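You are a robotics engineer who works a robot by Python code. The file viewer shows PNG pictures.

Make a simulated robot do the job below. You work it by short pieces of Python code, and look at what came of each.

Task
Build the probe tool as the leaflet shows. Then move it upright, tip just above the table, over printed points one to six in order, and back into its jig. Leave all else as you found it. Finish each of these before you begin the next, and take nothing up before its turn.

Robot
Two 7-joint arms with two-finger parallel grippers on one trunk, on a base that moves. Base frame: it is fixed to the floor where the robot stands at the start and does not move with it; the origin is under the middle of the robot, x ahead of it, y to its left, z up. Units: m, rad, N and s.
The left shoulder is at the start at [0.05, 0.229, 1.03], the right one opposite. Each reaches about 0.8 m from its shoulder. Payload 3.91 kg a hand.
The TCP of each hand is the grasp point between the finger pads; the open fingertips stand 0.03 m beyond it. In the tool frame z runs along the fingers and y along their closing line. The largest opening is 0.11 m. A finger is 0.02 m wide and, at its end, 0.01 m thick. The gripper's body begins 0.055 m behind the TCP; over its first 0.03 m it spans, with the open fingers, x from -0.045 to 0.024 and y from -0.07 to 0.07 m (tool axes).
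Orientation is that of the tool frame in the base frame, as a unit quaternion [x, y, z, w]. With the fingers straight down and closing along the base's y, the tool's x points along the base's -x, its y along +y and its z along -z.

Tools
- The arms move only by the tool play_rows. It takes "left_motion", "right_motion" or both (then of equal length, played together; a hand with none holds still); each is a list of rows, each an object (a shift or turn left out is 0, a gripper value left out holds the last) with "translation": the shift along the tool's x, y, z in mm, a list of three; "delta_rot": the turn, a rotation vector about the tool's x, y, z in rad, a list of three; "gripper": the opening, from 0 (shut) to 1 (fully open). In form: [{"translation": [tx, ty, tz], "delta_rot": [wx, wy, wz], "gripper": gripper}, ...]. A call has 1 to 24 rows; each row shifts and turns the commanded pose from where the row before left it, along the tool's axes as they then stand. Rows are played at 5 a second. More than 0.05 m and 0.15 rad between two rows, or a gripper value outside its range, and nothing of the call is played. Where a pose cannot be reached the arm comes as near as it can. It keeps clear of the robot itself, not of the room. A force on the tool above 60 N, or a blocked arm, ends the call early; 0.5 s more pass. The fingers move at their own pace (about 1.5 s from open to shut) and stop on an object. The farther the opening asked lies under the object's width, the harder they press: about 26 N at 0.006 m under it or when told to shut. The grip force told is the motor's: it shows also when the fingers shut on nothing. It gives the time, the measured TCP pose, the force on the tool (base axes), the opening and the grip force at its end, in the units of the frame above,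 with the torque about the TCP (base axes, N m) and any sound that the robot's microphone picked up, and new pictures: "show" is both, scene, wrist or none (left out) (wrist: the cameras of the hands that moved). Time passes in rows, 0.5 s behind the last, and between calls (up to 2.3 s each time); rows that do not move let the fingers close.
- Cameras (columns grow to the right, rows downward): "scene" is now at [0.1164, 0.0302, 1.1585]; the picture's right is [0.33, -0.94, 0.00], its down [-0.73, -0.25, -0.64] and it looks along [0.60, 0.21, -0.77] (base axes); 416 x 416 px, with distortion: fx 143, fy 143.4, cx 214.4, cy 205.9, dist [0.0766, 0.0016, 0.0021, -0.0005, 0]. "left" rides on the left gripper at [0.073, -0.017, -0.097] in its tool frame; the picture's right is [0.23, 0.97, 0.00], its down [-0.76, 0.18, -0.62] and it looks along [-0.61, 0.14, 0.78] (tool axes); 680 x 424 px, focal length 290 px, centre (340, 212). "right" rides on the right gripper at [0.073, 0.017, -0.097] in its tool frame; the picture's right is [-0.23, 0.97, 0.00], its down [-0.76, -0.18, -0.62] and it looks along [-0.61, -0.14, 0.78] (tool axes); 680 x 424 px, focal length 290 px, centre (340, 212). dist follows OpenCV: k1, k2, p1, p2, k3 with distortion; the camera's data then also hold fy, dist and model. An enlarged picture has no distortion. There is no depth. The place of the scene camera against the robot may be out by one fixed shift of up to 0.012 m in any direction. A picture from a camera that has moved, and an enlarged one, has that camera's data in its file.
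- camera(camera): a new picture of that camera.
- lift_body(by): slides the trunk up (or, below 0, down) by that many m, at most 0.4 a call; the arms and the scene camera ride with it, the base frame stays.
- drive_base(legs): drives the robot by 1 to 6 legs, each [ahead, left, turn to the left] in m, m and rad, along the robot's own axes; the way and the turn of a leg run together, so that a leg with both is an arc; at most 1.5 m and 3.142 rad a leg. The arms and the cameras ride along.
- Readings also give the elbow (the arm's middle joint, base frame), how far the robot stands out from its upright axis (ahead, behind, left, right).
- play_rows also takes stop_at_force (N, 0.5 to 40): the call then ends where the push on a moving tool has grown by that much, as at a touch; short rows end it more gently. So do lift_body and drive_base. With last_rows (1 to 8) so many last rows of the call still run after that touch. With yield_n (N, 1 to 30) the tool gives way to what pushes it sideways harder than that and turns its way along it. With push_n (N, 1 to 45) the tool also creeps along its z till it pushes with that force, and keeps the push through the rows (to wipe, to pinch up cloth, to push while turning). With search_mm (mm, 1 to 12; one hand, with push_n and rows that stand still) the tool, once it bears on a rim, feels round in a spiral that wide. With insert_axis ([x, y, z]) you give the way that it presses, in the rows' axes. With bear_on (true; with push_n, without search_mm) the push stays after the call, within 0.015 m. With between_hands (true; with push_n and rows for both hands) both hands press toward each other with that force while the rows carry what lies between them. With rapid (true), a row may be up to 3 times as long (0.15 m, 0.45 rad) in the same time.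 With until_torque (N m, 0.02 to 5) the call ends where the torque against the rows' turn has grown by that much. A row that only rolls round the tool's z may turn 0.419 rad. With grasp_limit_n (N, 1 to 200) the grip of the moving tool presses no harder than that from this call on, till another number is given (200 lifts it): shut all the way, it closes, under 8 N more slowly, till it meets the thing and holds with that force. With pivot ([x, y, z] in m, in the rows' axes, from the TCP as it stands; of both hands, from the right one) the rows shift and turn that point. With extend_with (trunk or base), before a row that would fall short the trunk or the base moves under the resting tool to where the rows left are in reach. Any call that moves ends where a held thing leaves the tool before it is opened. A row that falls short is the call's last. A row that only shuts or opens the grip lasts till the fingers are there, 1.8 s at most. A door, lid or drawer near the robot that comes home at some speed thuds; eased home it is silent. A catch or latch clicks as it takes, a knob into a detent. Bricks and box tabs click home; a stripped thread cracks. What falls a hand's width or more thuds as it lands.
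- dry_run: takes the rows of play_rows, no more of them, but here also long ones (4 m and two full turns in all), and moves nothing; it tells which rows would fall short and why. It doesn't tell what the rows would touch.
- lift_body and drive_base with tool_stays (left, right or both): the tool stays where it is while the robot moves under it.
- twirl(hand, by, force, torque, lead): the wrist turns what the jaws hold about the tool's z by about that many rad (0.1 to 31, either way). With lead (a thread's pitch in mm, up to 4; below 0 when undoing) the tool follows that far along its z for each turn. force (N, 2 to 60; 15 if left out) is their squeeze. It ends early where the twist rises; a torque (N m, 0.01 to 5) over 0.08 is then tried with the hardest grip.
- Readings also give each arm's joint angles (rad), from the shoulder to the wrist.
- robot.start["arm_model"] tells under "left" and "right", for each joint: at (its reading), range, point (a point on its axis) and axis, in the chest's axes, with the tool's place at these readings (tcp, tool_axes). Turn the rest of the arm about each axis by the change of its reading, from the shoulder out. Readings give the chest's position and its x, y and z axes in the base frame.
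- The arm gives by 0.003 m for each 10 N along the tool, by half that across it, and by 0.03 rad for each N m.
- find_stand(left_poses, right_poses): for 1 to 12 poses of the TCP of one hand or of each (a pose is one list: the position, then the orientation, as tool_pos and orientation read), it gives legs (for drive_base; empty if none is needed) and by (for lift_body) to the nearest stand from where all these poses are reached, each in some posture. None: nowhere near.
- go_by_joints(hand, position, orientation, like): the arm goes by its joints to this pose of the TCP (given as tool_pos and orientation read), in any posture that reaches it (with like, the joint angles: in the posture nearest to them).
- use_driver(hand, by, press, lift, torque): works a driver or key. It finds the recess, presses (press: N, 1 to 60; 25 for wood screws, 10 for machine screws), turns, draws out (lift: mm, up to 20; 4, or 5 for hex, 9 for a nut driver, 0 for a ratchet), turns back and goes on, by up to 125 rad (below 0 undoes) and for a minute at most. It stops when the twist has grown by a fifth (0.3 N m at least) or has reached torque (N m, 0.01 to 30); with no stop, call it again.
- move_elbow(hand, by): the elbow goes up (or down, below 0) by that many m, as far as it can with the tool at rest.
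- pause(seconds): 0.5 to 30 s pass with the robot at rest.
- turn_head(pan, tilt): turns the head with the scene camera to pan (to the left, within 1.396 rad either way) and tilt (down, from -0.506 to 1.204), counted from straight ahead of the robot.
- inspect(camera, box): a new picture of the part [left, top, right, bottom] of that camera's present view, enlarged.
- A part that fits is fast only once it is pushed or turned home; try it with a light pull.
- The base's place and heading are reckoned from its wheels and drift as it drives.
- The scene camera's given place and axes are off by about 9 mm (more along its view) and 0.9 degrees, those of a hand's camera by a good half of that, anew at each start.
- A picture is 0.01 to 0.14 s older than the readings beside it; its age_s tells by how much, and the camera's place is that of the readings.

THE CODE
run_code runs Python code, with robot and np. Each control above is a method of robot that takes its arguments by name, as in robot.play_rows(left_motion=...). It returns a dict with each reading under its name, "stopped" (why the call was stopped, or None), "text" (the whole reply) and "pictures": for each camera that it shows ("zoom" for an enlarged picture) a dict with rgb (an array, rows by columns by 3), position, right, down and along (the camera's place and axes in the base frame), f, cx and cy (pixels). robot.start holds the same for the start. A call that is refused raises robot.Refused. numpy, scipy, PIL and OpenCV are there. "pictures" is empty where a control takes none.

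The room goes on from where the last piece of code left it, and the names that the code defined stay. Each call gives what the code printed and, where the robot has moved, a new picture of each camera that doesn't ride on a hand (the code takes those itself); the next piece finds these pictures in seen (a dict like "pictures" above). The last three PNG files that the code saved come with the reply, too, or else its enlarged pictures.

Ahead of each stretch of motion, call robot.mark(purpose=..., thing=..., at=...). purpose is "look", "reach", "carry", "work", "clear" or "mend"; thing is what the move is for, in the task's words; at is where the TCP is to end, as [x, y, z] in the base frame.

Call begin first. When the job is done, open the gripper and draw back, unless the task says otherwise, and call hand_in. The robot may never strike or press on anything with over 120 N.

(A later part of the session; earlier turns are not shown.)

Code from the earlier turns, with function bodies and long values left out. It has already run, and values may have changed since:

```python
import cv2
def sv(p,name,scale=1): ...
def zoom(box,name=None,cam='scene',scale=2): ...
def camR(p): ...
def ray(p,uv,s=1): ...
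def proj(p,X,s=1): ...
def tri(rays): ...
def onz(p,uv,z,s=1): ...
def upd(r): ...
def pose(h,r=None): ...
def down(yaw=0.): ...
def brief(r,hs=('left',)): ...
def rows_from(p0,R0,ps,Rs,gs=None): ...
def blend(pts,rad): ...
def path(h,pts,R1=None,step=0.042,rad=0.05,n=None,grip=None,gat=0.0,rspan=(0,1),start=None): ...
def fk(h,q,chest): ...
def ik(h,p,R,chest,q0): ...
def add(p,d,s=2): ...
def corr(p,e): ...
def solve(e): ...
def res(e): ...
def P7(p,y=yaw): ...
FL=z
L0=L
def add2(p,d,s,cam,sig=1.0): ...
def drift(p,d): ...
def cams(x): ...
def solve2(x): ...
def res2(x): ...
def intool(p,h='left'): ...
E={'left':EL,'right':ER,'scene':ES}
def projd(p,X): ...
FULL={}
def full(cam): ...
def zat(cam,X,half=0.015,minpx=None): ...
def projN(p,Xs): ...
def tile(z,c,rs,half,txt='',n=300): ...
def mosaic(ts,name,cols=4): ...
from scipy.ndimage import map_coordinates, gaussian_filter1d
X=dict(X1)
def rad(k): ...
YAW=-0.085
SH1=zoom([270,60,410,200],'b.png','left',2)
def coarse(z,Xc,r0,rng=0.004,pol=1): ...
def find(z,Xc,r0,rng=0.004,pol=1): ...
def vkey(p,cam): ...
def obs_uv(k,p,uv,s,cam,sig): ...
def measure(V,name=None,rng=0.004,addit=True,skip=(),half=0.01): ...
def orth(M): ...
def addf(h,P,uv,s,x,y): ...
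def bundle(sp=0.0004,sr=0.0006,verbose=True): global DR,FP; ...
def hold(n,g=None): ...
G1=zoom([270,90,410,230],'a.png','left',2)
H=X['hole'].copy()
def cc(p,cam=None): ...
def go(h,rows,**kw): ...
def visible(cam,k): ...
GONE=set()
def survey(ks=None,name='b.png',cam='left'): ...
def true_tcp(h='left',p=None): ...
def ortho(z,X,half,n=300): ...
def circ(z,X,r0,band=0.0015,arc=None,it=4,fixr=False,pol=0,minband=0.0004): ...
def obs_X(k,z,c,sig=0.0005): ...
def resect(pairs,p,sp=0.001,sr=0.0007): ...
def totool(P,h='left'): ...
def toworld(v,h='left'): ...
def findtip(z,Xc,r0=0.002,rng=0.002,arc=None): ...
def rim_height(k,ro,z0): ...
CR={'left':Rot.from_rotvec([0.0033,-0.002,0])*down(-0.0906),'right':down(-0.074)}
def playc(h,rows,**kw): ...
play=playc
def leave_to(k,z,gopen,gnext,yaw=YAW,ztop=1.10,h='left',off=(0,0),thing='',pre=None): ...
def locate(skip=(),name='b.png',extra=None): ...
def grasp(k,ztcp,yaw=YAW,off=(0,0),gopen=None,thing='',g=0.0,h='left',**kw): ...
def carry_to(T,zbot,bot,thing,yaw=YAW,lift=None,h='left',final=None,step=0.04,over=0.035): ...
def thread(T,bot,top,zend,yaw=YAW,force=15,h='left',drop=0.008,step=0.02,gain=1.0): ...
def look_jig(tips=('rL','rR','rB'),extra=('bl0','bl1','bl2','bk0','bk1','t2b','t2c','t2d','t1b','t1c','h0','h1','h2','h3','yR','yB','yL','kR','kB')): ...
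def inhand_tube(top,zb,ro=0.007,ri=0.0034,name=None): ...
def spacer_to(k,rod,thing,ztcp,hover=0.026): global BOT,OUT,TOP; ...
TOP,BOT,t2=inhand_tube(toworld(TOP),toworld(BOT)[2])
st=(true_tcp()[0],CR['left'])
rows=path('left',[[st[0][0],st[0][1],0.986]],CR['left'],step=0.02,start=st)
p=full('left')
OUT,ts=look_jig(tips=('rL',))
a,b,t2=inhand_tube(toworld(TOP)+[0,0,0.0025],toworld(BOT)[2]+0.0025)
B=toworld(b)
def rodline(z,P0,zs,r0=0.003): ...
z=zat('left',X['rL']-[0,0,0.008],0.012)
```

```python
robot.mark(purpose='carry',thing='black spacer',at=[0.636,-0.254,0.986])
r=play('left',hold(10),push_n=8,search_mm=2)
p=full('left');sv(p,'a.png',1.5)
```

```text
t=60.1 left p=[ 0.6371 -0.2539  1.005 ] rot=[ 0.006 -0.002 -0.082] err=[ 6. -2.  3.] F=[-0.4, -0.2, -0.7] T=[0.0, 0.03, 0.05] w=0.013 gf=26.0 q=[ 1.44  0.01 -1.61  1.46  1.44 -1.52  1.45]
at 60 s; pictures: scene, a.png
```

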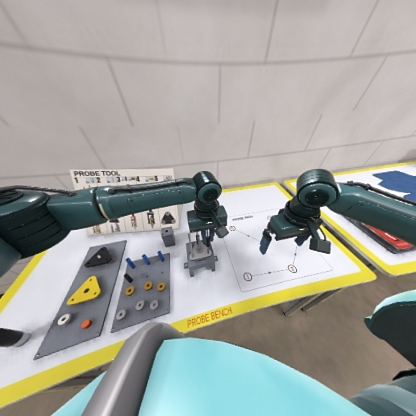

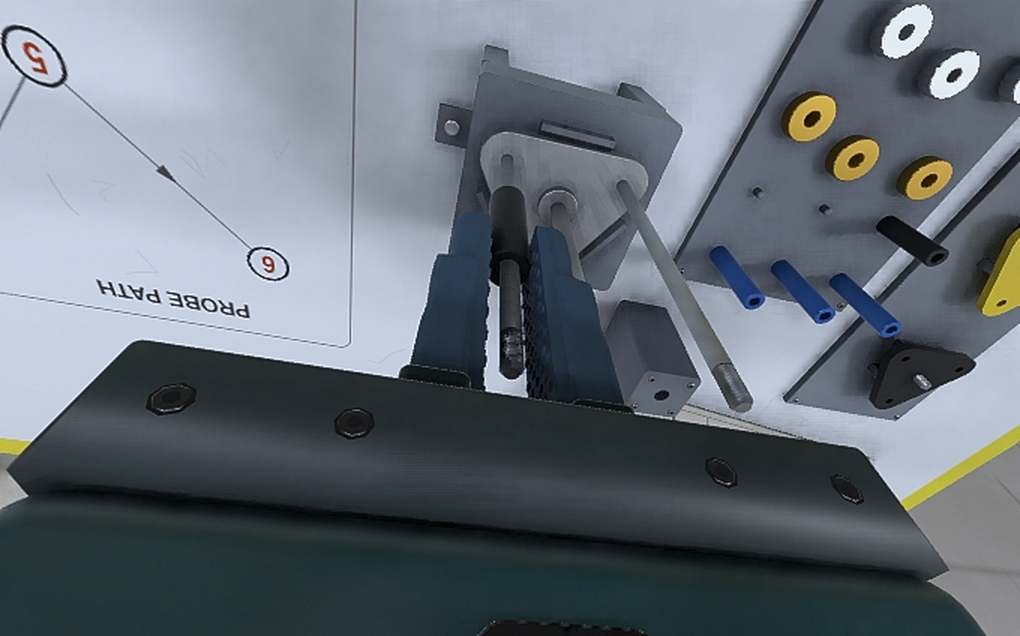

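```python
print(r['text'])
p0=pose('left')[0]
r=play('left',path('left',[[p0[0],p0[1],0.987]],CR['left'],step=0.012,start=(p0,CR['left'])),stop_at_force=10)
assert r['stopped'] is None
r=leave_to('bk0',0.915,0.18,0.28,thing='black spacer')
locate(name=None)
full('scene');z=zat('scene',H+[0,0,0.05],0.07); sv(z,'c.png',2)
```

```text
time: 60.1
left_tool_pos: [0.6371, -0.2539, 1.005]
left_orientation: [0.041, 0.999, 0.003, 0.001]
left_force: [-0.4, -0.2, -0.7]
left_mean force: [0.14, 0.18, 0.04]
left_wrist_torque: [0.0, 0.03, 0.05]
left_grip_width: 0.013
left_gripper_force: 26.0
left_joint angles: [1.442, 0.009, -1.607, 1.461, 1.443, -1.524, 1.449]
left_elbow: [0.6068, 0.0431, 1.2116]
right_tool_pos: [0.5265, -0.4528, 1.0312]
right_orientation: [0.037, 0.999, -0.001, -0.001]
right_force: [-0.2, 0.0, 0.4]
right_mean force: [0.0, -0.02, 0.02]
right_wrist_torque: [-0.01, 0.01, 0.01]
right_grip_width: 0.11
right_gripper_force: 0.1
right_joint angles: [0.527, 1.192, -0.539, 2.342, 1.346, -1.81, 0.939]
right_elbow: [0.3206, -0.6628, 1.1545]
left joints allow a turn about the tool's z of: [4.363, -1.571]
trunk travel left (down, up): [-0.473, 0.03]
robot x, y, heading: [0.2299, -0.1403, -0.074]
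stands out: [0.456, 0.295, 0.295, 0.585]
chest position: [0.2324, -0.1408, 1.2523]
chest axes: [[0.9973, -0.0731, 0.0], [0.0731, 0.9973, 0.0], [0.0, 0.0, 1.0]]
head pan, tilt: [-0.25, 0.749]
t=61.2 left p=[ 0.6358 -0.2531  0.9866] rot=[ 0.006 -0.002 -0.084] err=[ 6. -2.  1.] F=[-0.5, 0.2, -0.4] T=[-0.01, -0.02, 0.01] w=0.013 gf=25.9 q=[ 1.41  0.01 -1.63  1.45  1.42 -1.5   1.44]
t=64.9 left p=[0.6698 0.039  0.9166] rot=[ 0.006 -0.002 -0.084] err=[ 6. -2.  1.] F=[-0.3, -0.3, 0.1] T=[0.0, 0.01, 0.04] w=0.031 gf=0.1 q=[ 1.23  0.86 -1.62  1.84  1.26 -1.34  1.02]
['bk0', 'bl0', 'bl1', 'bl2', 'w0', 't2d', 'yL', 'yR', 'yB', 'bush'] (array([-0.39,  0.11, -0.02, -1.42, -0.03,  0.16]), np.float64(1.7))
true [0.6692 0.0385 0.9168] [ 0.0017 -0.0028 -0.0833]
at 65 s; pictures: scene, c.png
```

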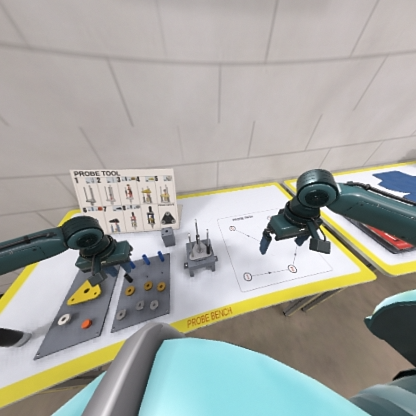

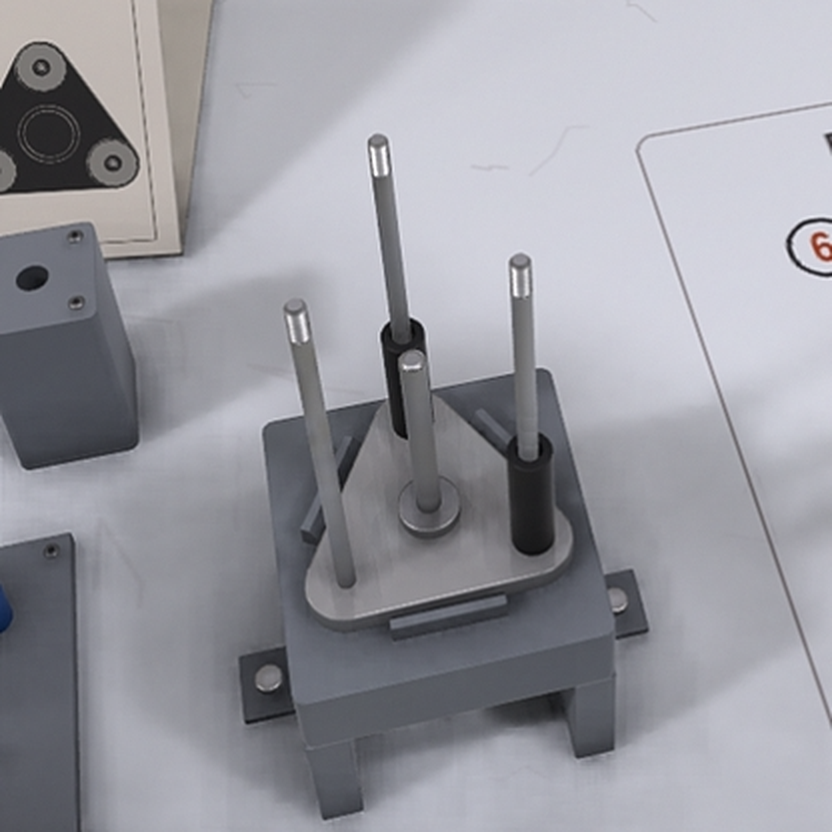

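```python
def slide_on(T,zend,yaw=YAW,zstep=None):
    r=thread(T,BOT,TOP,zend,force=5)
    if r['stopped']:
        zb=pose('left')[0][2]-BOT[2]; print('stopped with the rim',round((T[2]-zb)*1000,1),'mm on the rod')
        if zb>T[2]-0.006: return r
        r=play('left',hold(6),push_n=8,search_mm=2); p0=pose('left')[0]
        if p0[2]>zb+BOT[2]-0.008: return r
        if p0[2]>zend+0.002: r=play('left',path('left',[[p0[0],p0[1],zend]],CR['left'],step=0.012,start=(p0,CR['left'])),stop_at_force=8)
    return r
spacer_to('bk0','rL','black spacer',0.8745)
assert OUT['rL'][1]>0.7 and np.linalg.norm(OUT['rL'][0]-X['rL'])<0.002
r=slide_on(OUT['rL'][0],0.987)
p=full('left');sv(p,'b.png',1.5)
```

```text
t=66.8 left p=[0.6705 0.0405 0.874 ] rot=[ 0.006 -0.002 -0.084] err=[ 6. -2.  1.] F=[-0.5, 0.9, 1.4] T=[0.04, 0.0, 0.03] w=0.0129 gf=25.9 q=[ 1.14  0.82 -1.64  1.75  1.19 -1.25  1.  ]
['w0', 't2d', 'yL', 'yR', 'yB'] (array([ 0.27,  0.23,  0.19,  0.2 ,  0.42, -0.22]), np.float64(2.0))
true [0.669  0.0398 0.8737] [ 0.0014 -0.003  -0.0834]
in hand top [-1.0859 -0.085  16.5828] bottom [-1.1277 -0.1895 65.522 ] 0.8111111111111111 1.0
t=69.9 left p=[ 0.6422 -0.1964  1.1222] rot=[ 0.    -0.002 -0.084] err=[-0. -2.  1.] F=[0.6, -0.1, 0.5] T=[-0.01, 0.03, -0.02] w=0.0129 gf=26.4 q=[ 1.59  0.18 -1.44  1.64  1.6  -1.71  1.45]
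resect ['bl0', 'bl1', 'bl2', 't2c', 't2d', 't1c', 'h0', 'yR', 'yB', 'yL', 'kR', 'kB'] (array([-0.02, -0.14,  0.35, -0.12,  0.28,  0.56]), np.float64(0.8))
rL 0.92 seen - model [-0.86 -0.55  0.  ]
rR 0.69 seen - model [ 0.11 -0.47  0.  ]
rB 0.54 seen - model [-1.24 -0.47  0.  ]
true [ 0.6417 -0.1979  1.1216] [ 0.0016 -0.0005 -0.0834]
in hand top [-1.0989 -0.0908 16.5828] bottom [-0.9236 -0.1502 65.522 ] 0.9333333333333333 1.0
bottom - model rod [ 1.5813 -3.275  22.5298]
correction mm [-2.47  2.73 -8.  ]
t=71.8 left p=[ 0.6388 -0.1905  1.0991] rot=[ 0.002 -0.004 -0.084] err=[ 2. -4.  1.] F=[-1.2, 0.1, 0.7] T=[-0.02, -0.03, -0.02] w=0.0129 gf=25.7 q=[ 1.56  0.21 -1.48  1.67  1.57 -1.67  1.45]
  stopped in row 5 (left hand): the force on the tool changed by as much as was asked; the commanded pose now lies on the row's line, as far along as the tool got
stopped with the rim -0.0 mm on the rod
at 72 s; pictures: scene, a.png, b.png
```

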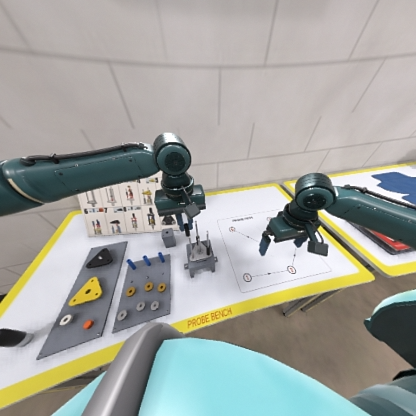

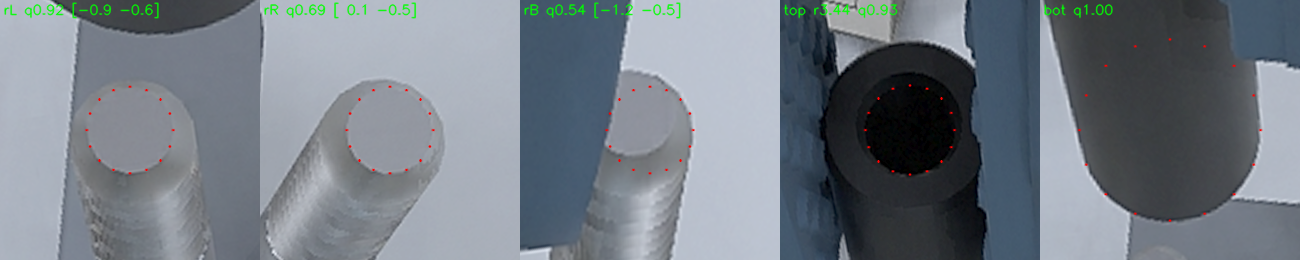

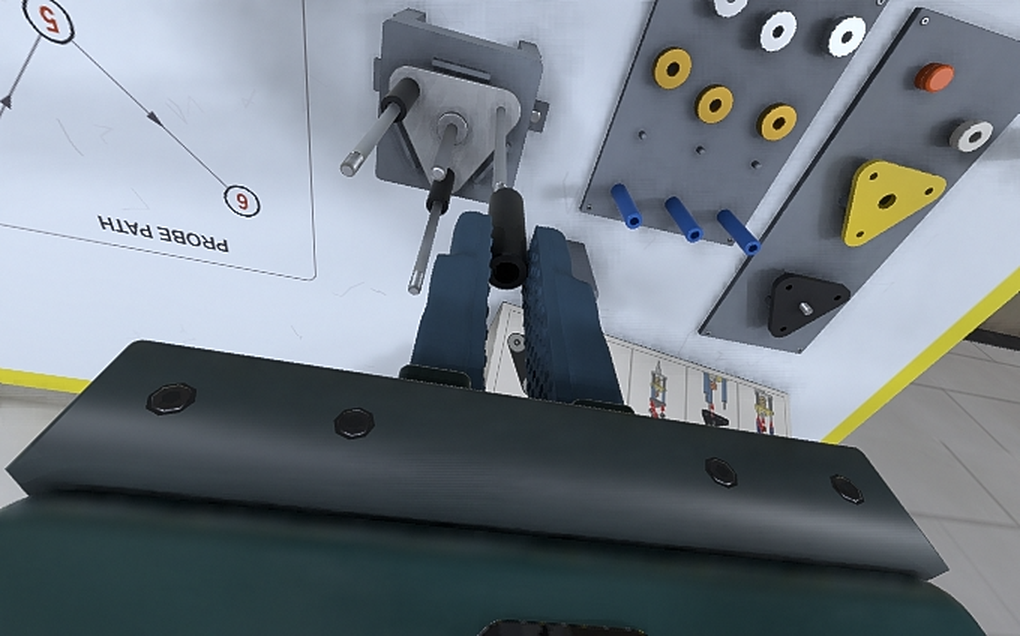

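```python
rLpos=OUT['rL'][0].copy()
OUT,ts=look_jig(tips=('rR','rB')); a,b,t2=inhand_tube(toworld(TOP),toworld(BOT)[2]); mosaic(ts+t2,'a.png',5)
print('bottom - rod',(toworld(b)-rLpos)*1000)
r=upd(robot.pause(seconds=0.5)); print(r['left_tool_pos'],r['left_force'],r['chest position'],r['left_joint angles'])
OUT,ts=look_jig(tips=('rR','rB'))
```

```text
resect ['bl0', 'bl1', 'bl2', 't2c', 't1b', 'yR', 'yB', 'kR'] (array([ 0.36, -0.12,  0.44, -0.89,  2.03,  1.82]), np.float64(0.7))
rR 0.83 seen - model [ 0.02 -0.36  0.  ]
rB 0.86 seen - model [-0.35  0.53  0.  ]
true [ 0.6392 -0.192   1.0999] [-0.0004 -0.0022 -0.0842]
in hand top [-1.1242 -0.0797 16.5829] bottom [-0.9068 -0.0892 65.5219] 0.9444444444444444 1.0
bottom - rod [0.0353 3.1027 0.7896]
[0.64, -0.1912, 1.0987] [0.1, -0.6, 0.6] [0.2321, -0.1404, 1.2615] [1.562, 0.208, -1.475, 1.669, 1.569, -1.669, 1.45]
resect ['bl0', 'bl1', 'bl2', 't2c', 't2d', 't1b', 't1c', 'yR', 'yB', 'yL', 'kR', 'kB'] (array([-0.33, -0.27,  0.79, -0.03,  0.08, -1.06]), np.float64(1.6))
rR 0.86 seen - model [-0.11 -0.52  0.  ]
rB 0.89 seen - model [-0.64  0.31  0.  ]
true [ 0.6402 -0.1926  1.0995] [ 0.0016 -0.0014 -0.0839]
at 72 s; pictures: scene, a.png
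```

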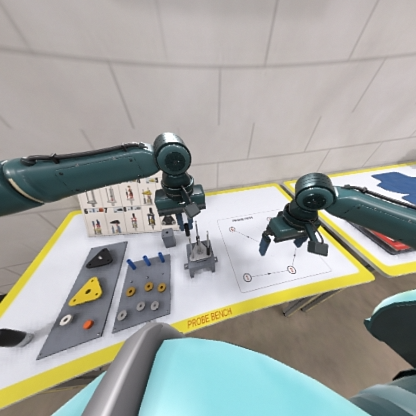

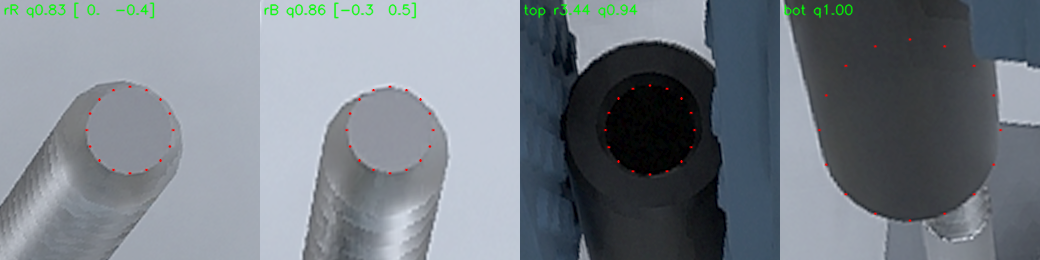

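```python
def nudge(d,n=2,settle=2,h='left',**kw):
    p0=pose(h)[0]; return play(h,path(h,[p0+np.array(d)],CR[h],n=n,start=(p0,CR[h]))+hold(settle),**kw)
TOP,BOT=a,b
def rod_from(OUT,k):
    """place of rod k from the other seen tips (rigid triangle)"""
    ks=[j for j in OUT if j[0]=='r' and OUT[j][1]>0.75]
    if len(ks)<2: return OUT[k][0] if k in ks else X[k]+(OUT[ks[0]][0]-X[ks[0]])
    A=np.array([complex(*X[j][:2]) for j in ks]);B=np.array([complex(*OUT[j][0][:2]) for j in ks])
    w=np.vdot(A-A.mean(),B-B.mean())/np.vdot(A-A.mean(),A-A.mean()); v=B.mean()+w*(complex(*X[k][:2])-A.mean())
    o=cc(FULL['left'])['position']; v2=complex(*o[:2])+(v-complex(*o[:2]))/abs(w); print('scale',round(abs(w),4),'turn',round(np.angle(w),4))
    return np.array([v2.real,v2.imag,X[k][2]])
T=rod_from(OUT,'rL'); e=toworld(BOT)-T; print(T,e*1000)
robot.mark(purpose='mend',thing='black spacer',at=[0.640,-0.195,0.987])
r=nudge([-e[0],-e[1],0.002],n=3,settle=3)
OUT,ts=look_jig(tips=('rR','rB')); T=rod_from(OUT,'rL'); print((toworld(BOT)-T)*1000)
```

```text
scale 0.998 turn 0.0165
[ 0.6401 -0.1953  1.0336] [1.0621 2.5986 0.3794]
t=73.6 left p=[ 0.6403 -0.195   1.1016] rot=[ 0.002 -0.002 -0.084] err=[ 2. -2.  1.] F=[0.8, 0.5, -0.8] T=[-0.01, -0.03, 0.0] w=0.0129 gf=25.8 q=[ 1.57  0.2  -1.47  1.66  1.57 -1.67  1.45]
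resect ['bl0', 'bl1', 'bl2', 't2c', 't2d', 't1b', 'yR', 'yB', 'yL', 'kR'] (array([ 0.02, -0.19,  0.1 , -0.2 ,  0.04,  0.16]), np.float64(1.0))
rR 0.78 seen - model [ 0.13 -0.46  0.  ]
rB 0.86 seen - model [-0.38  0.4   0.  ]
true [ 0.6395 -0.1951  1.1015] [ 0.0011 -0.0021 -0.083 ]
scale 0.9985 turn 0.0169
[ 0.2007 -0.0559  2.4469]
at 74 s; pictures: scene, 490_zoom.png, 491_zoom.png, 492_zoom.png
```

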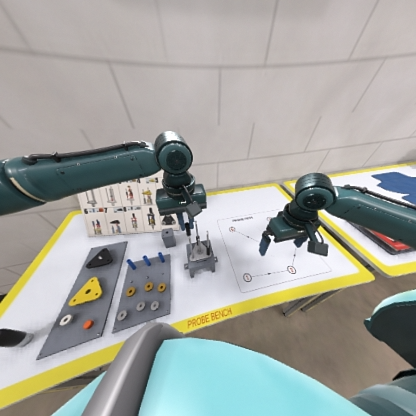

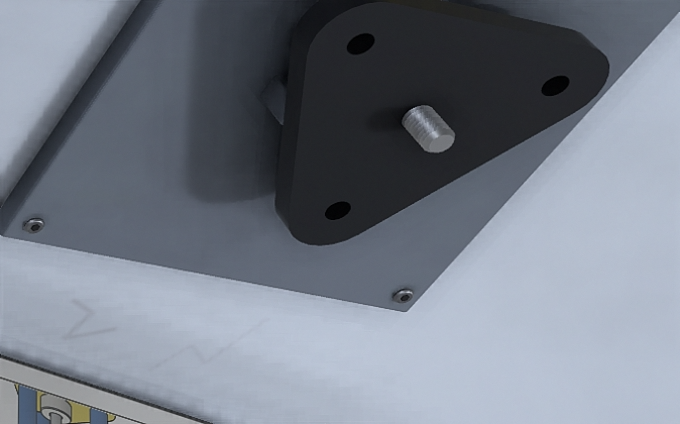

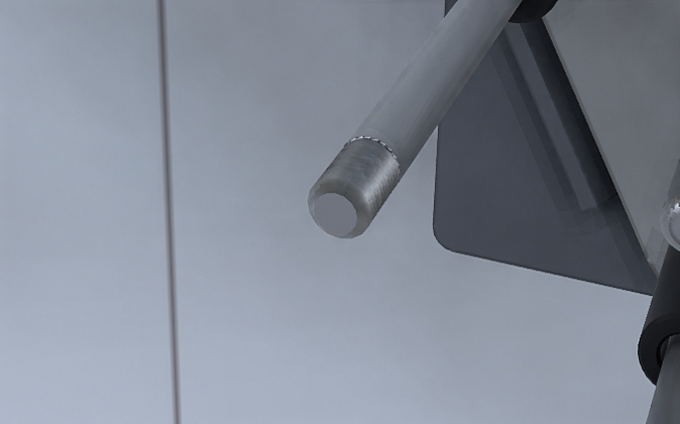

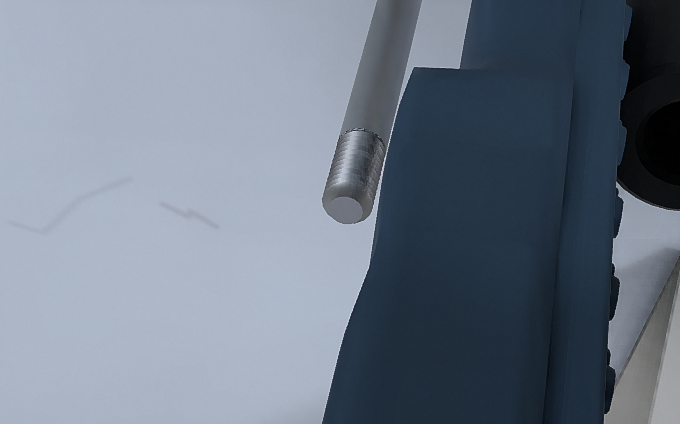

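```python
def descend(zend,ztip,zrim,force=5,h='left'):
    p0=pose(h)[0]; r=play(h,path(h,[[p0[0],p0[1],zend]],CR[h],step=0.02,start=(p0,CR[h])),stop_at_force=force)
    if r['stopped']:
        z1=pose(h)[0][2]; print('stopped with the rim',round((ztip-z1+zrim)*1000,1),'mm on')
        if z1-zrim>ztip-0.006 or z1<zend+0.081: return r
        r=play(h,hold(6),push_n=8,search_mm=2); p0=pose(h)[0]
        if p0[2]>z1-0.008: return r
        if p0[2]>zend+0.002: r=play(h,path(h,[[p0[0],p0[1],zend]],CR[h],step=0.012,start=(p0,CR[h])),stop_at_force=8)
    return r
robot.mark(purpose='carry',thing='black spacer',at=[0.640,-0.195,0.987])
r=descend(0.987,X['rL'][2],BOT[2])
p=full('left');sv(p,'b.png',1.5)
```

```text
t=78.6 left p=[ 0.6394 -0.1941  0.9868] rot=[ 0.002 -0.002 -0.084] err=[ 2. -2.  1.] F=[1.0, 0.1, -0.1] T=[0.0, -0.02, 0.02] w=0.0129 gf=26.0 q=[ 1.37  0.2  -1.61  1.63  1.37 -1.51  1.43]
at 79 s; pictures: scene, b.png
```

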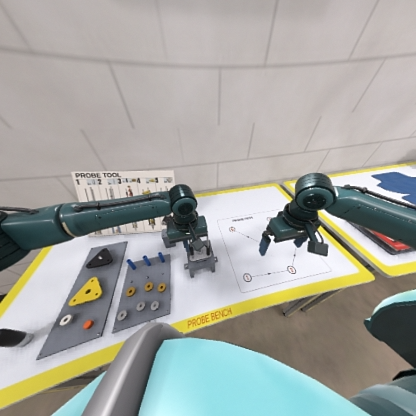

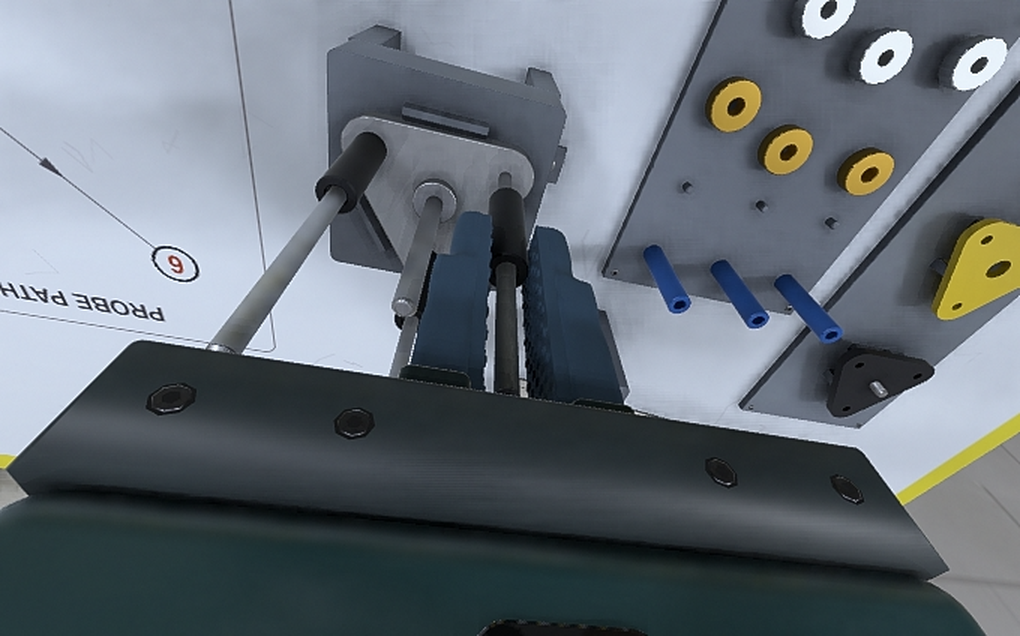

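```python
def fing_tri(obs,side=-1):
    rs=[]
    for P,uv,s,w in obs:
        o,d=ray(corr(intool(P),E['left']),uv,s); rs.append((o-np.array([0,side*w/2,0]),d))
    a,b=tri(rs); return a*1000,b
print('upper outer corner',fing_tri([(G1,(435,491),2,0.0072),(SH1,(216,630),2,0.0348),(FL,(530,305),2,0.11)]))
print('step inner',fing_tri([(G1,(476,491),2,0.0072),(SH1,(281,628),2,0.0348),(FL,(660,303),2,0.11)]))
print('block corner',fing_tri([(L0,(400,369),1.5,0.0127),(L0,(335,358),1.5,0.0348),(L0,(95,319),1.5,0.11)]))
print('body edge',[onz(corr(intool(L0),E['left']),uv,-0.055,1.5)*1000 for uv in[(135,341),(855,448)]])
```

```text
upper outer corner (array([ 10.1264, -14.5235,   0.4701]), [0.05411630118935251, 0.08436196151177132, 0.051266743412394004])
step inner (array([  6.6673, -11.6173,   8.0625]), [0.4895555145205074, 0.1910409579674518, 0.5377115570174068])
block corner (array([ 11.97  , -16.6716, -42.8549]), [0.22578630571702551, 0.11549375102379406, 0.2589796678553001])
body edge [array([ 22.1761, -55.7871, -55.    ]), array([ 22.4317,  54.7165, -55.    ])]
at 79 s; pictures: none, as the robot has not moved
```

```python
def leave_to(k,z,gopen,gnext,yaw=YAW,ztop=1.10,h='left',off=(0,0),thing='',settle=2):
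    p0=pose(h)[0]; t=np.array([X[k][0]+off[0],X[k][1]+off[1],z]); d=(t-p0)*[1,1,0]; L_=np.linalg.norm(d); d/=L_
    top=np.array([p0[0],p0[1],ztop+0.02]); mid=p0*[1,1,0]+d*0.125+[0,0,ztop]
    pts=[top,mid,t+[0,0,0.07],t] if L_>0.2 else [top,np.array([t[0],t[1],ztop+0.01]),t]
    rows=(hold(1,gopen) if gopen is not None else [])+path(h,pts,down(yaw),step=0.04,rad=[0.035,0.06,0.04],grip=gnext,gat=0.35,rspan=(0.3,0.85),start=(p0,CR[h]))+hold(settle)
    robot.mark(purpose='clear',thing=thing,at=t.round(4).tolist())
    return go(h,rows)
def carry_to(T,zbot,bot,thing,yaw=YAW,lift=None,h='left',final=None,step=0.036,over=0.025,settle=3,back=0.11):
    st=(true_tcp(h)[0],CR[h]); R1=down(yaw); t=np.array([T[0],T[1],zbot])-R1.apply(bot); p0=st[0]
    d=(t-p0)*[1,1,0]; L_=np.linalg.norm(d); d/=L_
    zl=lift if lift is not None else p0[2]+0.09
    pts=[[p0[0],p0[1],zl],t-d*min(back,L_*0.85)+[0,0,over*0.8],t+[0,0,over],t]
    rows=path(h,pts,R1,step=step,rad=[0.03,0.05,0.02],start=st,rspan=(0.15,0.8))+hold(settle)
    robot.mark(purpose='carry',thing=thing,at=[round(t[0],4),round(t[1],4),final or round(t[2],4)])
    return go(h,rows)
YW=-0.28; off=0.002*np.array([np.cos(YW),np.sin(YW)])
r=leave_to('w2',0.885,0.18,0.345,yaw=YW,off=off,thing='black spacer')
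locate(name='b.png'); sv(FULL['left'],'a.png',1.5)
full('scene');z=zat('scene',H+[0,0,0.05],0.07); sv(z,'c.png',2)
```

```text
t=82.3 left p=[ 0.6076 -0.0654  0.8856] rot=[ 0.004 -0.004 -0.277] err=[ 3. -5.  3.] F=[-0.1, 1.3, 0.9] T=[0.02, 0.0, -0.02] w=0.0381 gf=0.1 q=[ 1.17  0.59 -1.71  1.89  1.12 -1.35  1.18]
['w2', 'yR', 'yB'] (array([-0.15, -0.04,  0.32,  1.07,  0.05,  0.22]), np.float64(0.6))
true [ 0.6082 -0.0653  0.8864] [ 0.0013 -0.0034 -0.278 ]
at 82 s; pictures: scene, b.png, a.png, c.png
```

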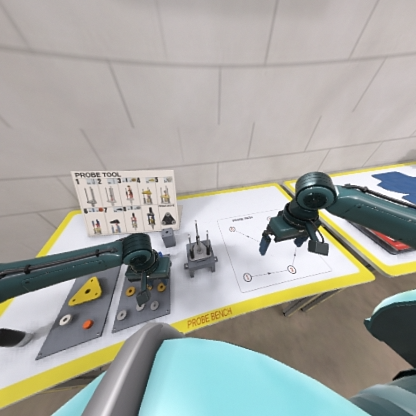

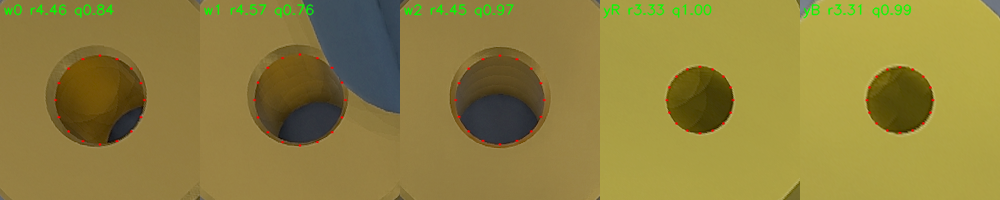

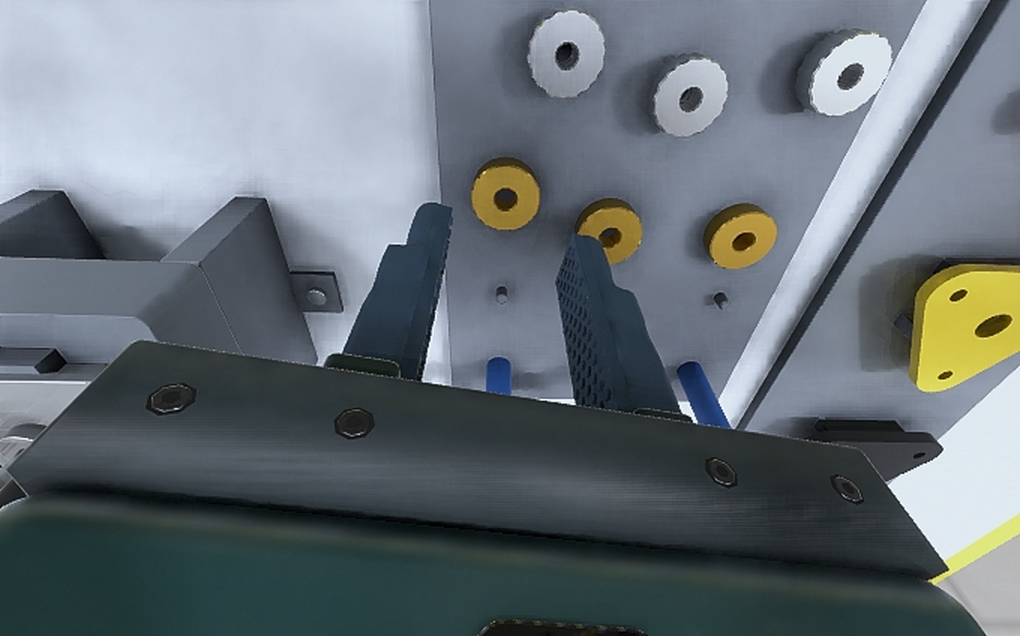

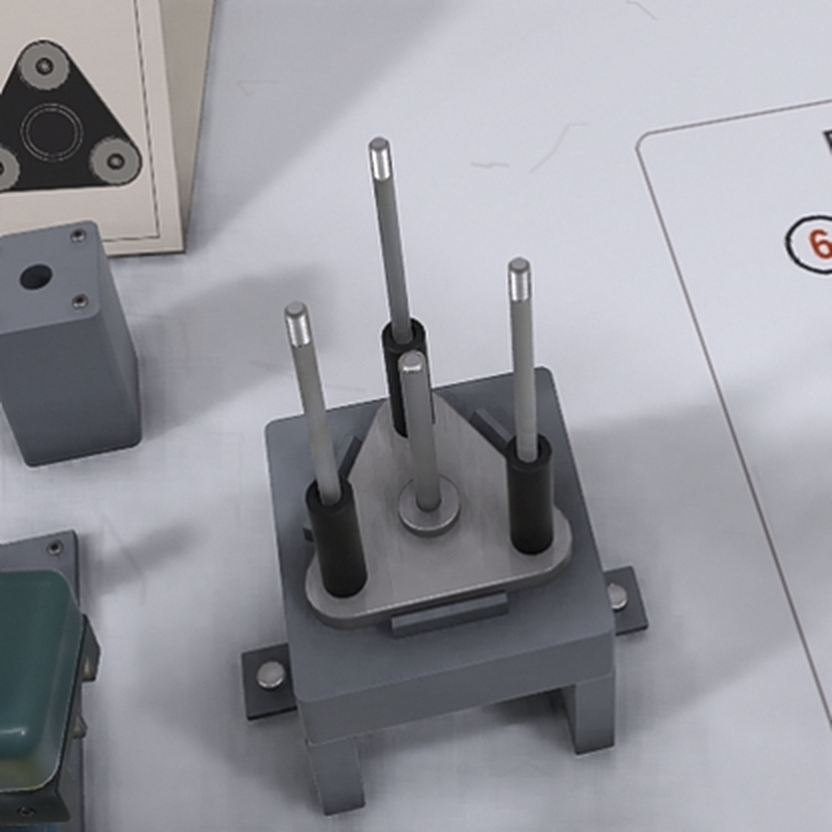

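```python
def inhand_ring(P,ri,ro=None,rng=0.003):
    z=zat('left',P,0.018); c,rr,e,q=find(z,P,ri,rng); ts=[tile(z,c,[rr]+([ro] if ro else []),0.017,f'r{rr*1000:.2f} q{q:.2f}',n=260)]
    a=totool(c); print('in hand',a*1000,round(rr*1000,2),q); return a,ts
def look_shaft():
    out,ts=look_jig(tips=('rL','rR'))
    z=zat('left',X['st'],0.008); c0=rod_from(out,'st') if sum(v[1]>0.75 for v in out.values())>1 else X['st']
    c,rr,e,q=findtip(z,X['st'],0.00225); ts.append(tile(z,c,[rr],0.006,f'st q{q:.2f} {((c-X["st"])[:2]*1000).round(1)}',n=260)); print('shaft top',c,q,'rod centre',c0)
    return c,q,c0,ts
def weight_to(k,yw):
    global TOP,BOT,SHT
    r=grasp(k,0.839,yaw=yw,off=0.002*np.array([np.cos(yw),np.sin(yw)]),thing='brass weight')
    assert 0.025<r['left_grip_width']<0.029
    GONE.add(k); locate(name=None); TOP,t1=inhand_ring(X[k],0.00445,0.014); BOT=TOP+[0,0,0.0105]
    r=carry_to(X['st'],1.042,BOT,'brass weight',final=0.987,lift=0.95)
    SHT,q,c0,ts=look_shaft(); TOP,t2=inhand_ring(toworld(TOP),0.00445,0.014); BOT=TOP+[0,0,0.0105]; mosaic(ts+t1+t2,'a.png',5)
    print('weight - shaft',(toworld(BOT)-SHT)*1000); sv(FULL['left'],'b.png',1.5)
X['st']=np.array([X['hole'][0],X['hole'][1],X['sh'][2]+X['hole'][2]-0.8835]); print(X['st'],X['h0'],X['sh'])
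weight_to('w2',YW)
```

```text
[ 0.6551 -0.2256  0.9783] [ 0.7821 -0.0953  0.8864] [ 0.7962 -0.1123  0.9688]
t=84.0 left p=[ 0.6126 -0.0661  0.8375] rot=[ 0.002 -0.002 -0.277] err=[ 2. -2.  3.] F=[-0.3, -0.2, -0.3] T=[-0.04, -0.01, 0.02] w=0.0266 gf=26.0 q=[ 1.08  0.55 -1.74  1.77  1.05 -1.26  1.14]
['w0'] (array([-0.06,  0.01, -0.04,  0.17, -0.65, -0.4 ]), np.float64(0.1))
true [ 0.6118 -0.0672  0.8384] [ 0.002  -0.0026 -0.2761]
in hand [ 3.3613 -0.0867 20.959 ] 4.46 0.9888888888888889
t=87.3 left p=[ 0.6577 -0.2267  1.0706] rot=[ 0.002  0.002 -0.084] err=[2. 2. 1.] F=[-0.3, -0.2, 0.6] T=[-0.01, 0.04, 0.0] w=0.0266 gf=26.2 q=[ 1.5   0.09 -1.49  1.5   1.5  -1.64  1.39]
resect ['bl0', 'bl1', 'bl2', 't2c', 't2d', 'h0', 'yR', 'yB', 'kR', 'kB'] (array([ 0.08,  0.03,  0.65, -0.33, -0.82,  0.6 ]), np.float64(0.9))
rL 0.8 seen - model [-1.11  0.16  0.  ]
rR 0.99 seen - model [-0.69 -0.02  0.  ]
true [ 0.6564 -0.2275  1.0713] [ 0.002   0.0019 -0.087 ]
scale 1.0023 turn 0.0074
shaft top [ 0.6535 -0.2254  0.9783] 0.7777777777777778 rod centre [ 0.6541 -0.2254  0.9783]
in hand [ 3.2242 -0.3169 20.9583] 4.71 0.5888888888888889
weight - shaft [-0.3601 -2.0634 61.5602]
at 87 s; pictures: scene, a.png, b.png
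```

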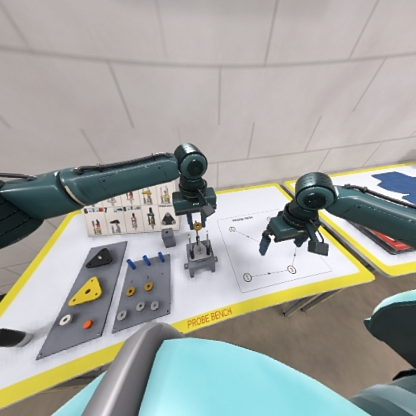

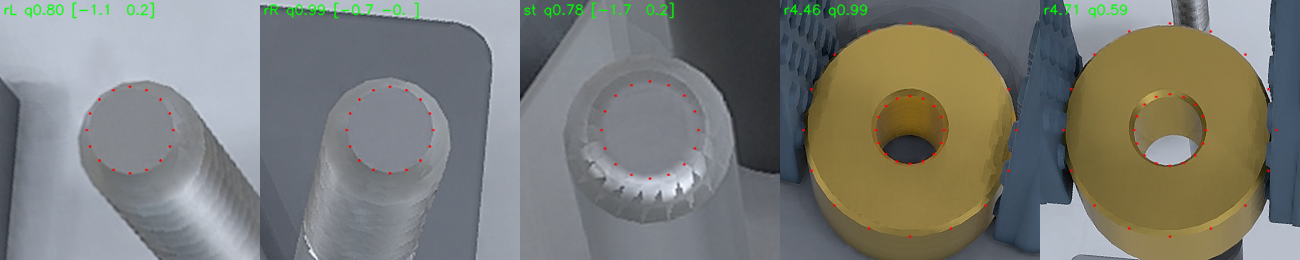

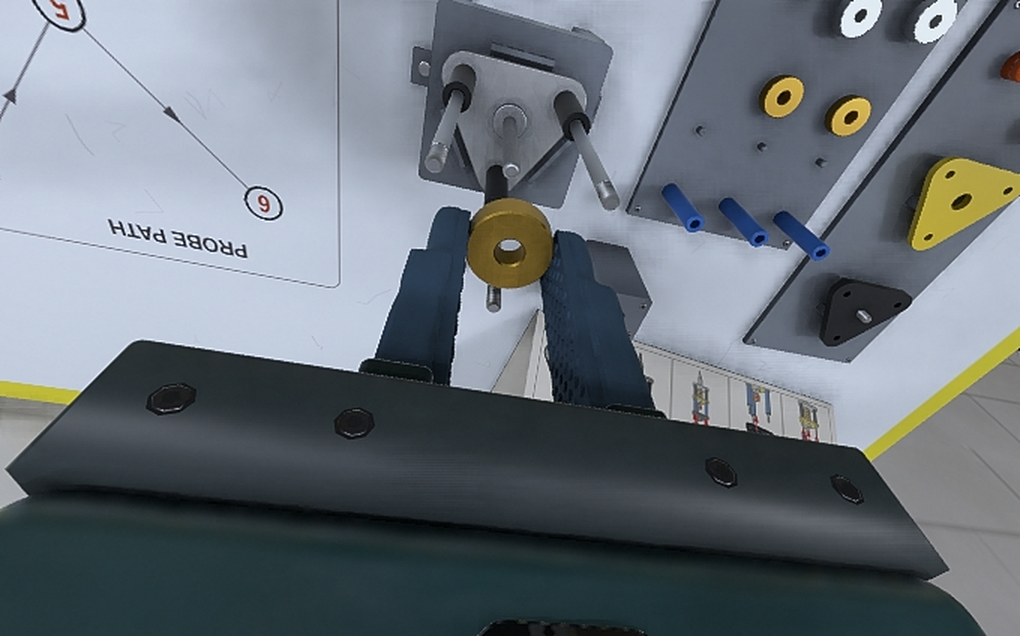

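```python
TOP=np.array([3.36,-0.09,20.96])/1000; BOT=TOP+[0,0,0.0105]
def approach(T,bot,gap,gain=1.0,step=0.016,h='left'):
    t0,Rt=true_tcp(h); c=t0+Rt.apply(bot); d=np.array([(T[0]-c[0])*gain,(T[1]-c[1])*gain,T[2]+gap-c[2]]); print('correction',(d*1000).round(2))
    rows=path(h,[t0+d*[1,1,0.35],t0+d],CR[h],step=step,rad=0.004,start=(t0,CR[h]))+hold(1)
    return play(h,rows)
def offset(T,bot,tips=('rL','rR')):
    out,ts=look_jig(tips=tips); e=toworld(bot)-T; print('offset mm',(e*1000).round(2)); return e,out,ts
T=SHT.copy()
r=approach(T,BOT,0.007,gain=0.8); e,OUT,ts=offset(T,BOT); sv(FULL['left'],'b.png',1.5)
```

```text
correction [  0.38   1.46 -54.56]
t=88.9 left p=[ 0.6585 -0.2234  1.0195] rot=[ 0.002  0.002 -0.084] err=[2. 2. 1.] F=[-0.2, -0.2, -0.6] T=[0.01, -0.01, 0.03] w=0.0266 gf=26.1 q=[ 1.42  0.1  -1.55  1.48  1.42 -1.57  1.37]
resect ['bl0', 'bl1', 'bl2', 't2c', 't2d', 't1c', 'h0', 'yB', 'kR', 'kB'] (array([-0.38,  0.23, -0.51,  0.13,  0.1 , -1.  ]), np.float64(1.0))
rL 0.93 seen - model [-0.89 -0.46  0.  ]
rR 0.93 seen - model [-0.28 -0.16  0.  ]
true [ 0.6592 -0.2246  1.0178] [ 0.0034  0.0014 -0.0846]
offset mm [2.31 1.15 8.12]
at 89 s; pictures: scene, b.png
```

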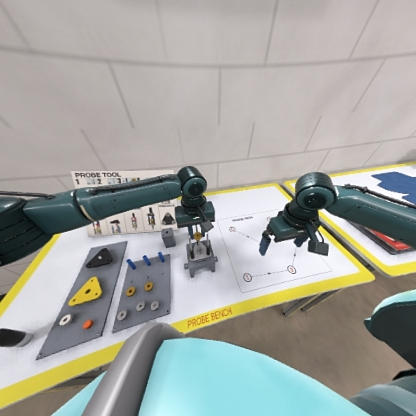

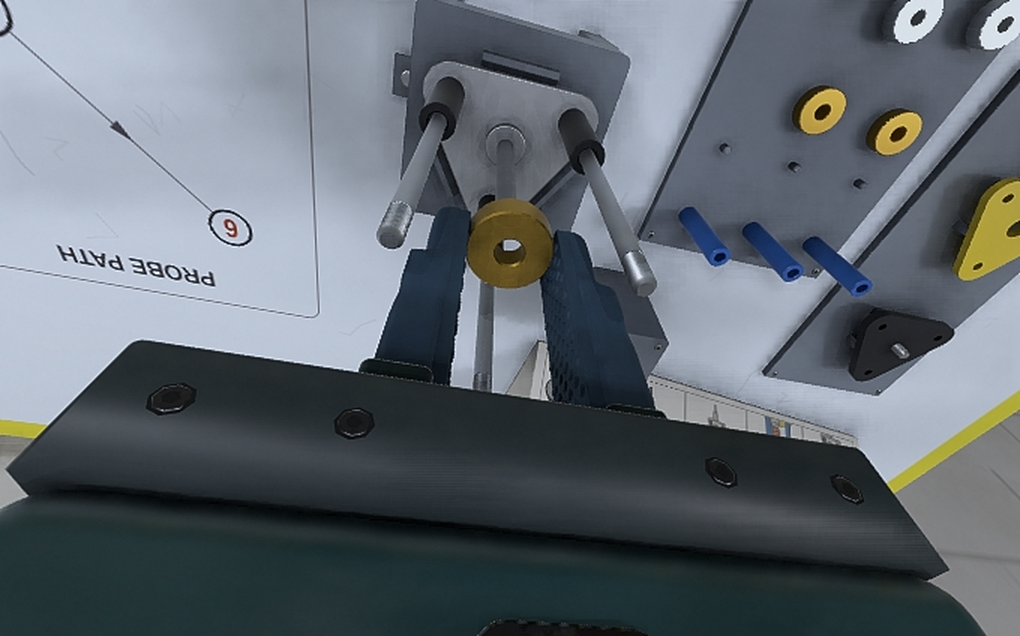

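```python
def final_down(e,zend,drop=0.004,force=5,h='left',step=0.02):
    p0=pose(h)[0]; t=p0+[-e[0],-e[1],-drop]
    rows=path(h,[t],CR[h],n=3,start=(p0,CR[h]))+path(h,[[t[0],t[1],zend]],CR[h],step=step,start=(t,CR[h]))
    return play(h,rows,stop_at_force=force)
r=final_down([0.0019,0.0012],0.987)
full('left'); sv(FULL['left'],'b.png',1.5)
```

```text
t=91.1 left p=[ 0.6573 -0.226   0.9864] rot=[ 0.002  0.002 -0.084] err=[2. 2. 1.] F=[0.1, 0.0, -0.4] T=[-0.03, -0.02, 0.0] w=0.0266 gf=26.0 q=[ 1.36  0.09 -1.58  1.46  1.37 -1.52  1.37]
at 91 s; pictures: scene, b.png
```

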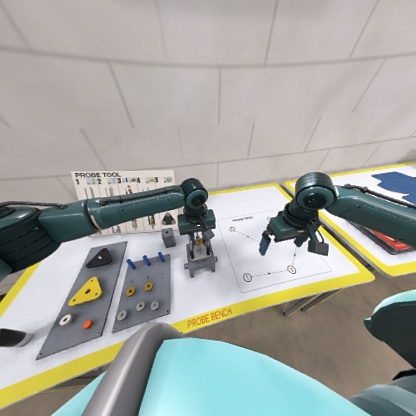

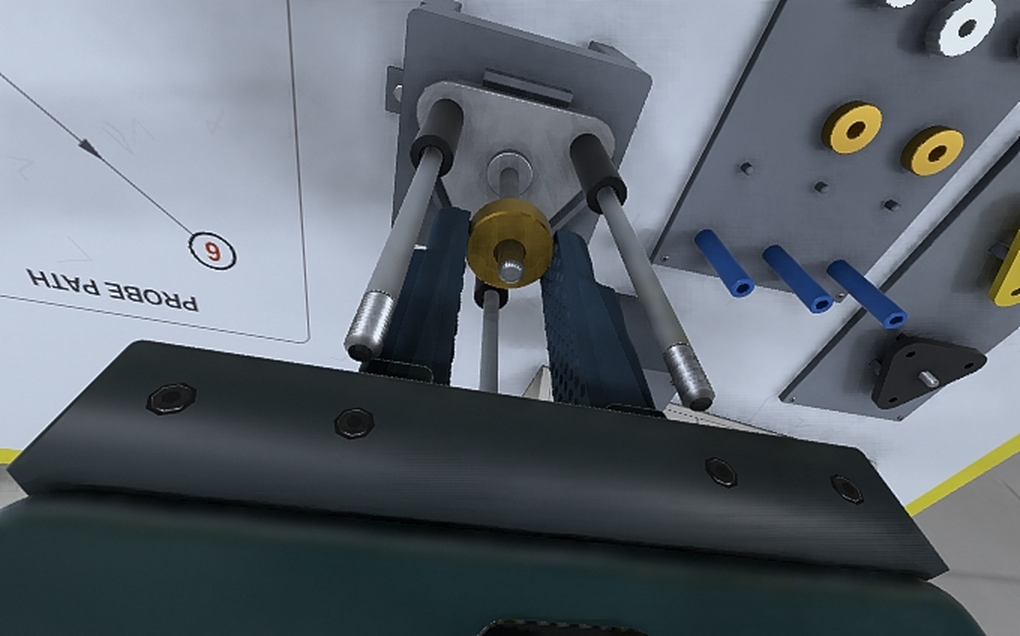

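```python
X['st'][:2]=[0.654,-0.2255]
off=0.002*np.array([np.cos(YAW),np.sin(YAW)])
r=leave_to('w1',0.885,0.31,0.36,off=off,thing='brass weight')
locate(name=None)
full('scene');z=zat('scene',H+[0,0,0.05],0.07); sv(z,'c.png',2)
def weight_to(k,yw):
    global TOP,BOT,SHT
    r=grasp(k,0.8395,yaw=yw,off=0.0015*np.array([np.cos(yw),np.sin(yw)]),thing='brass weight')
    assert 0.025<r['left_grip_width']<0.029
    GONE.add(k); locate(name=None); TOP,t1=inhand_ring(X[k],0.00445,0.014); BOT=TOP+[0,0,0.0105]
    r=carry_to(X['st'],1.042,BOT,'brass weight',final=0.987,lift=0.95,settle=1)
    SHT,q,c0,ts=look_shaft(); a,t2=inhand_ring(toworld(TOP),0.00445,0.014); mosaic(ts+t1+t2,'a.png',5)
    print('weight - shaft',(toworld(BOT)-SHT)*1000); sv(FULL['left'],'b.png',1.5)
weight_to('w1',YAW)
```

```text
t=94.8 left p=[ 0.6294 -0.0224  0.8853] rot=[ 0.004 -0.002 -0.086] err=[ 4. -2. -1.] F=[-0.1, 0.2, -0.7] T=[0.0, 0.02, -0.01] w=0.0396 gf=0.1 q=[ 1.13  0.7  -1.64  1.87  1.13 -1.34  1.22]
['t1b', 'yL', 'yR'] (array([-0.02, -0.21,  0.37, -0.68,  0.11, -0.51]), np.float64(1.2))
true [ 0.6297 -0.023   0.8851] [ 0.0016 -0.0013 -0.0848]
t=96.5 left p=[ 0.6288 -0.0202  0.8384] rot=[ 0.002 -0.002 -0.086] err=[ 2. -2. -1.] F=[0.4, -0.4, -1.0] T=[0.02, -0.01, -0.04] w=0.0266 gf=26.2 q=[ 1.07  0.67 -1.7   1.78  1.07 -1.24  1.2 ]
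['yR'] (array([ 0.04, -0.02,  0.01,  0.04,  0.2 ,  0.35]), np.float64(0.0))
true [ 0.6282 -0.0203  0.8392] [ 0.0018 -0.0037 -0.0855]
in hand [ 0.676  -0.125  21.8206] 4.46 0.7777777777777778
t=99.5 left p=[ 0.6542 -0.2276  1.0734] rot=[ 0.004 -0.002 -0.084] err=[ 4. -2.  1.] F=[-0.4, 0.5, 0.1] T=[0.0, 0.01, 0.01] w=0.0263 gf=26.0 q=[ 1.48  0.08 -1.46  1.5   1.47 -1.67  1.4 ]
resect ['bl0', 'bl1', 'bl2', 't2c', 't2d', 't1c', 'h0', 'yR', 'yB', 'kR', 'kB'] (array([-0.01,  0.2 , -0.5 , -0.26,  0.53, -0.57]), np.float64(0.9))
rL 0.8 seen - model [-0.73 -0.23  0.  ]
rR 0.89 seen - model [-0.15 -0.17  0.  ]
true [ 0.6544 -0.2292  1.0737] [ 0.0022 -0.0016 -0.0839]
scale 0.9981 turn 0.0098
shaft top [ 0.6539 -0.2258  0.9783] 0.8 rod centre [ 0.6537 -0.2255  0.9783]
in hand [ 0.2565 -0.2745 21.8209] 4.85 0.7111111111111111
weight - shaft [-0.1585 -3.4075 63.0766]
at 100 s; pictures: scene, c.png, a.png, b.png
```

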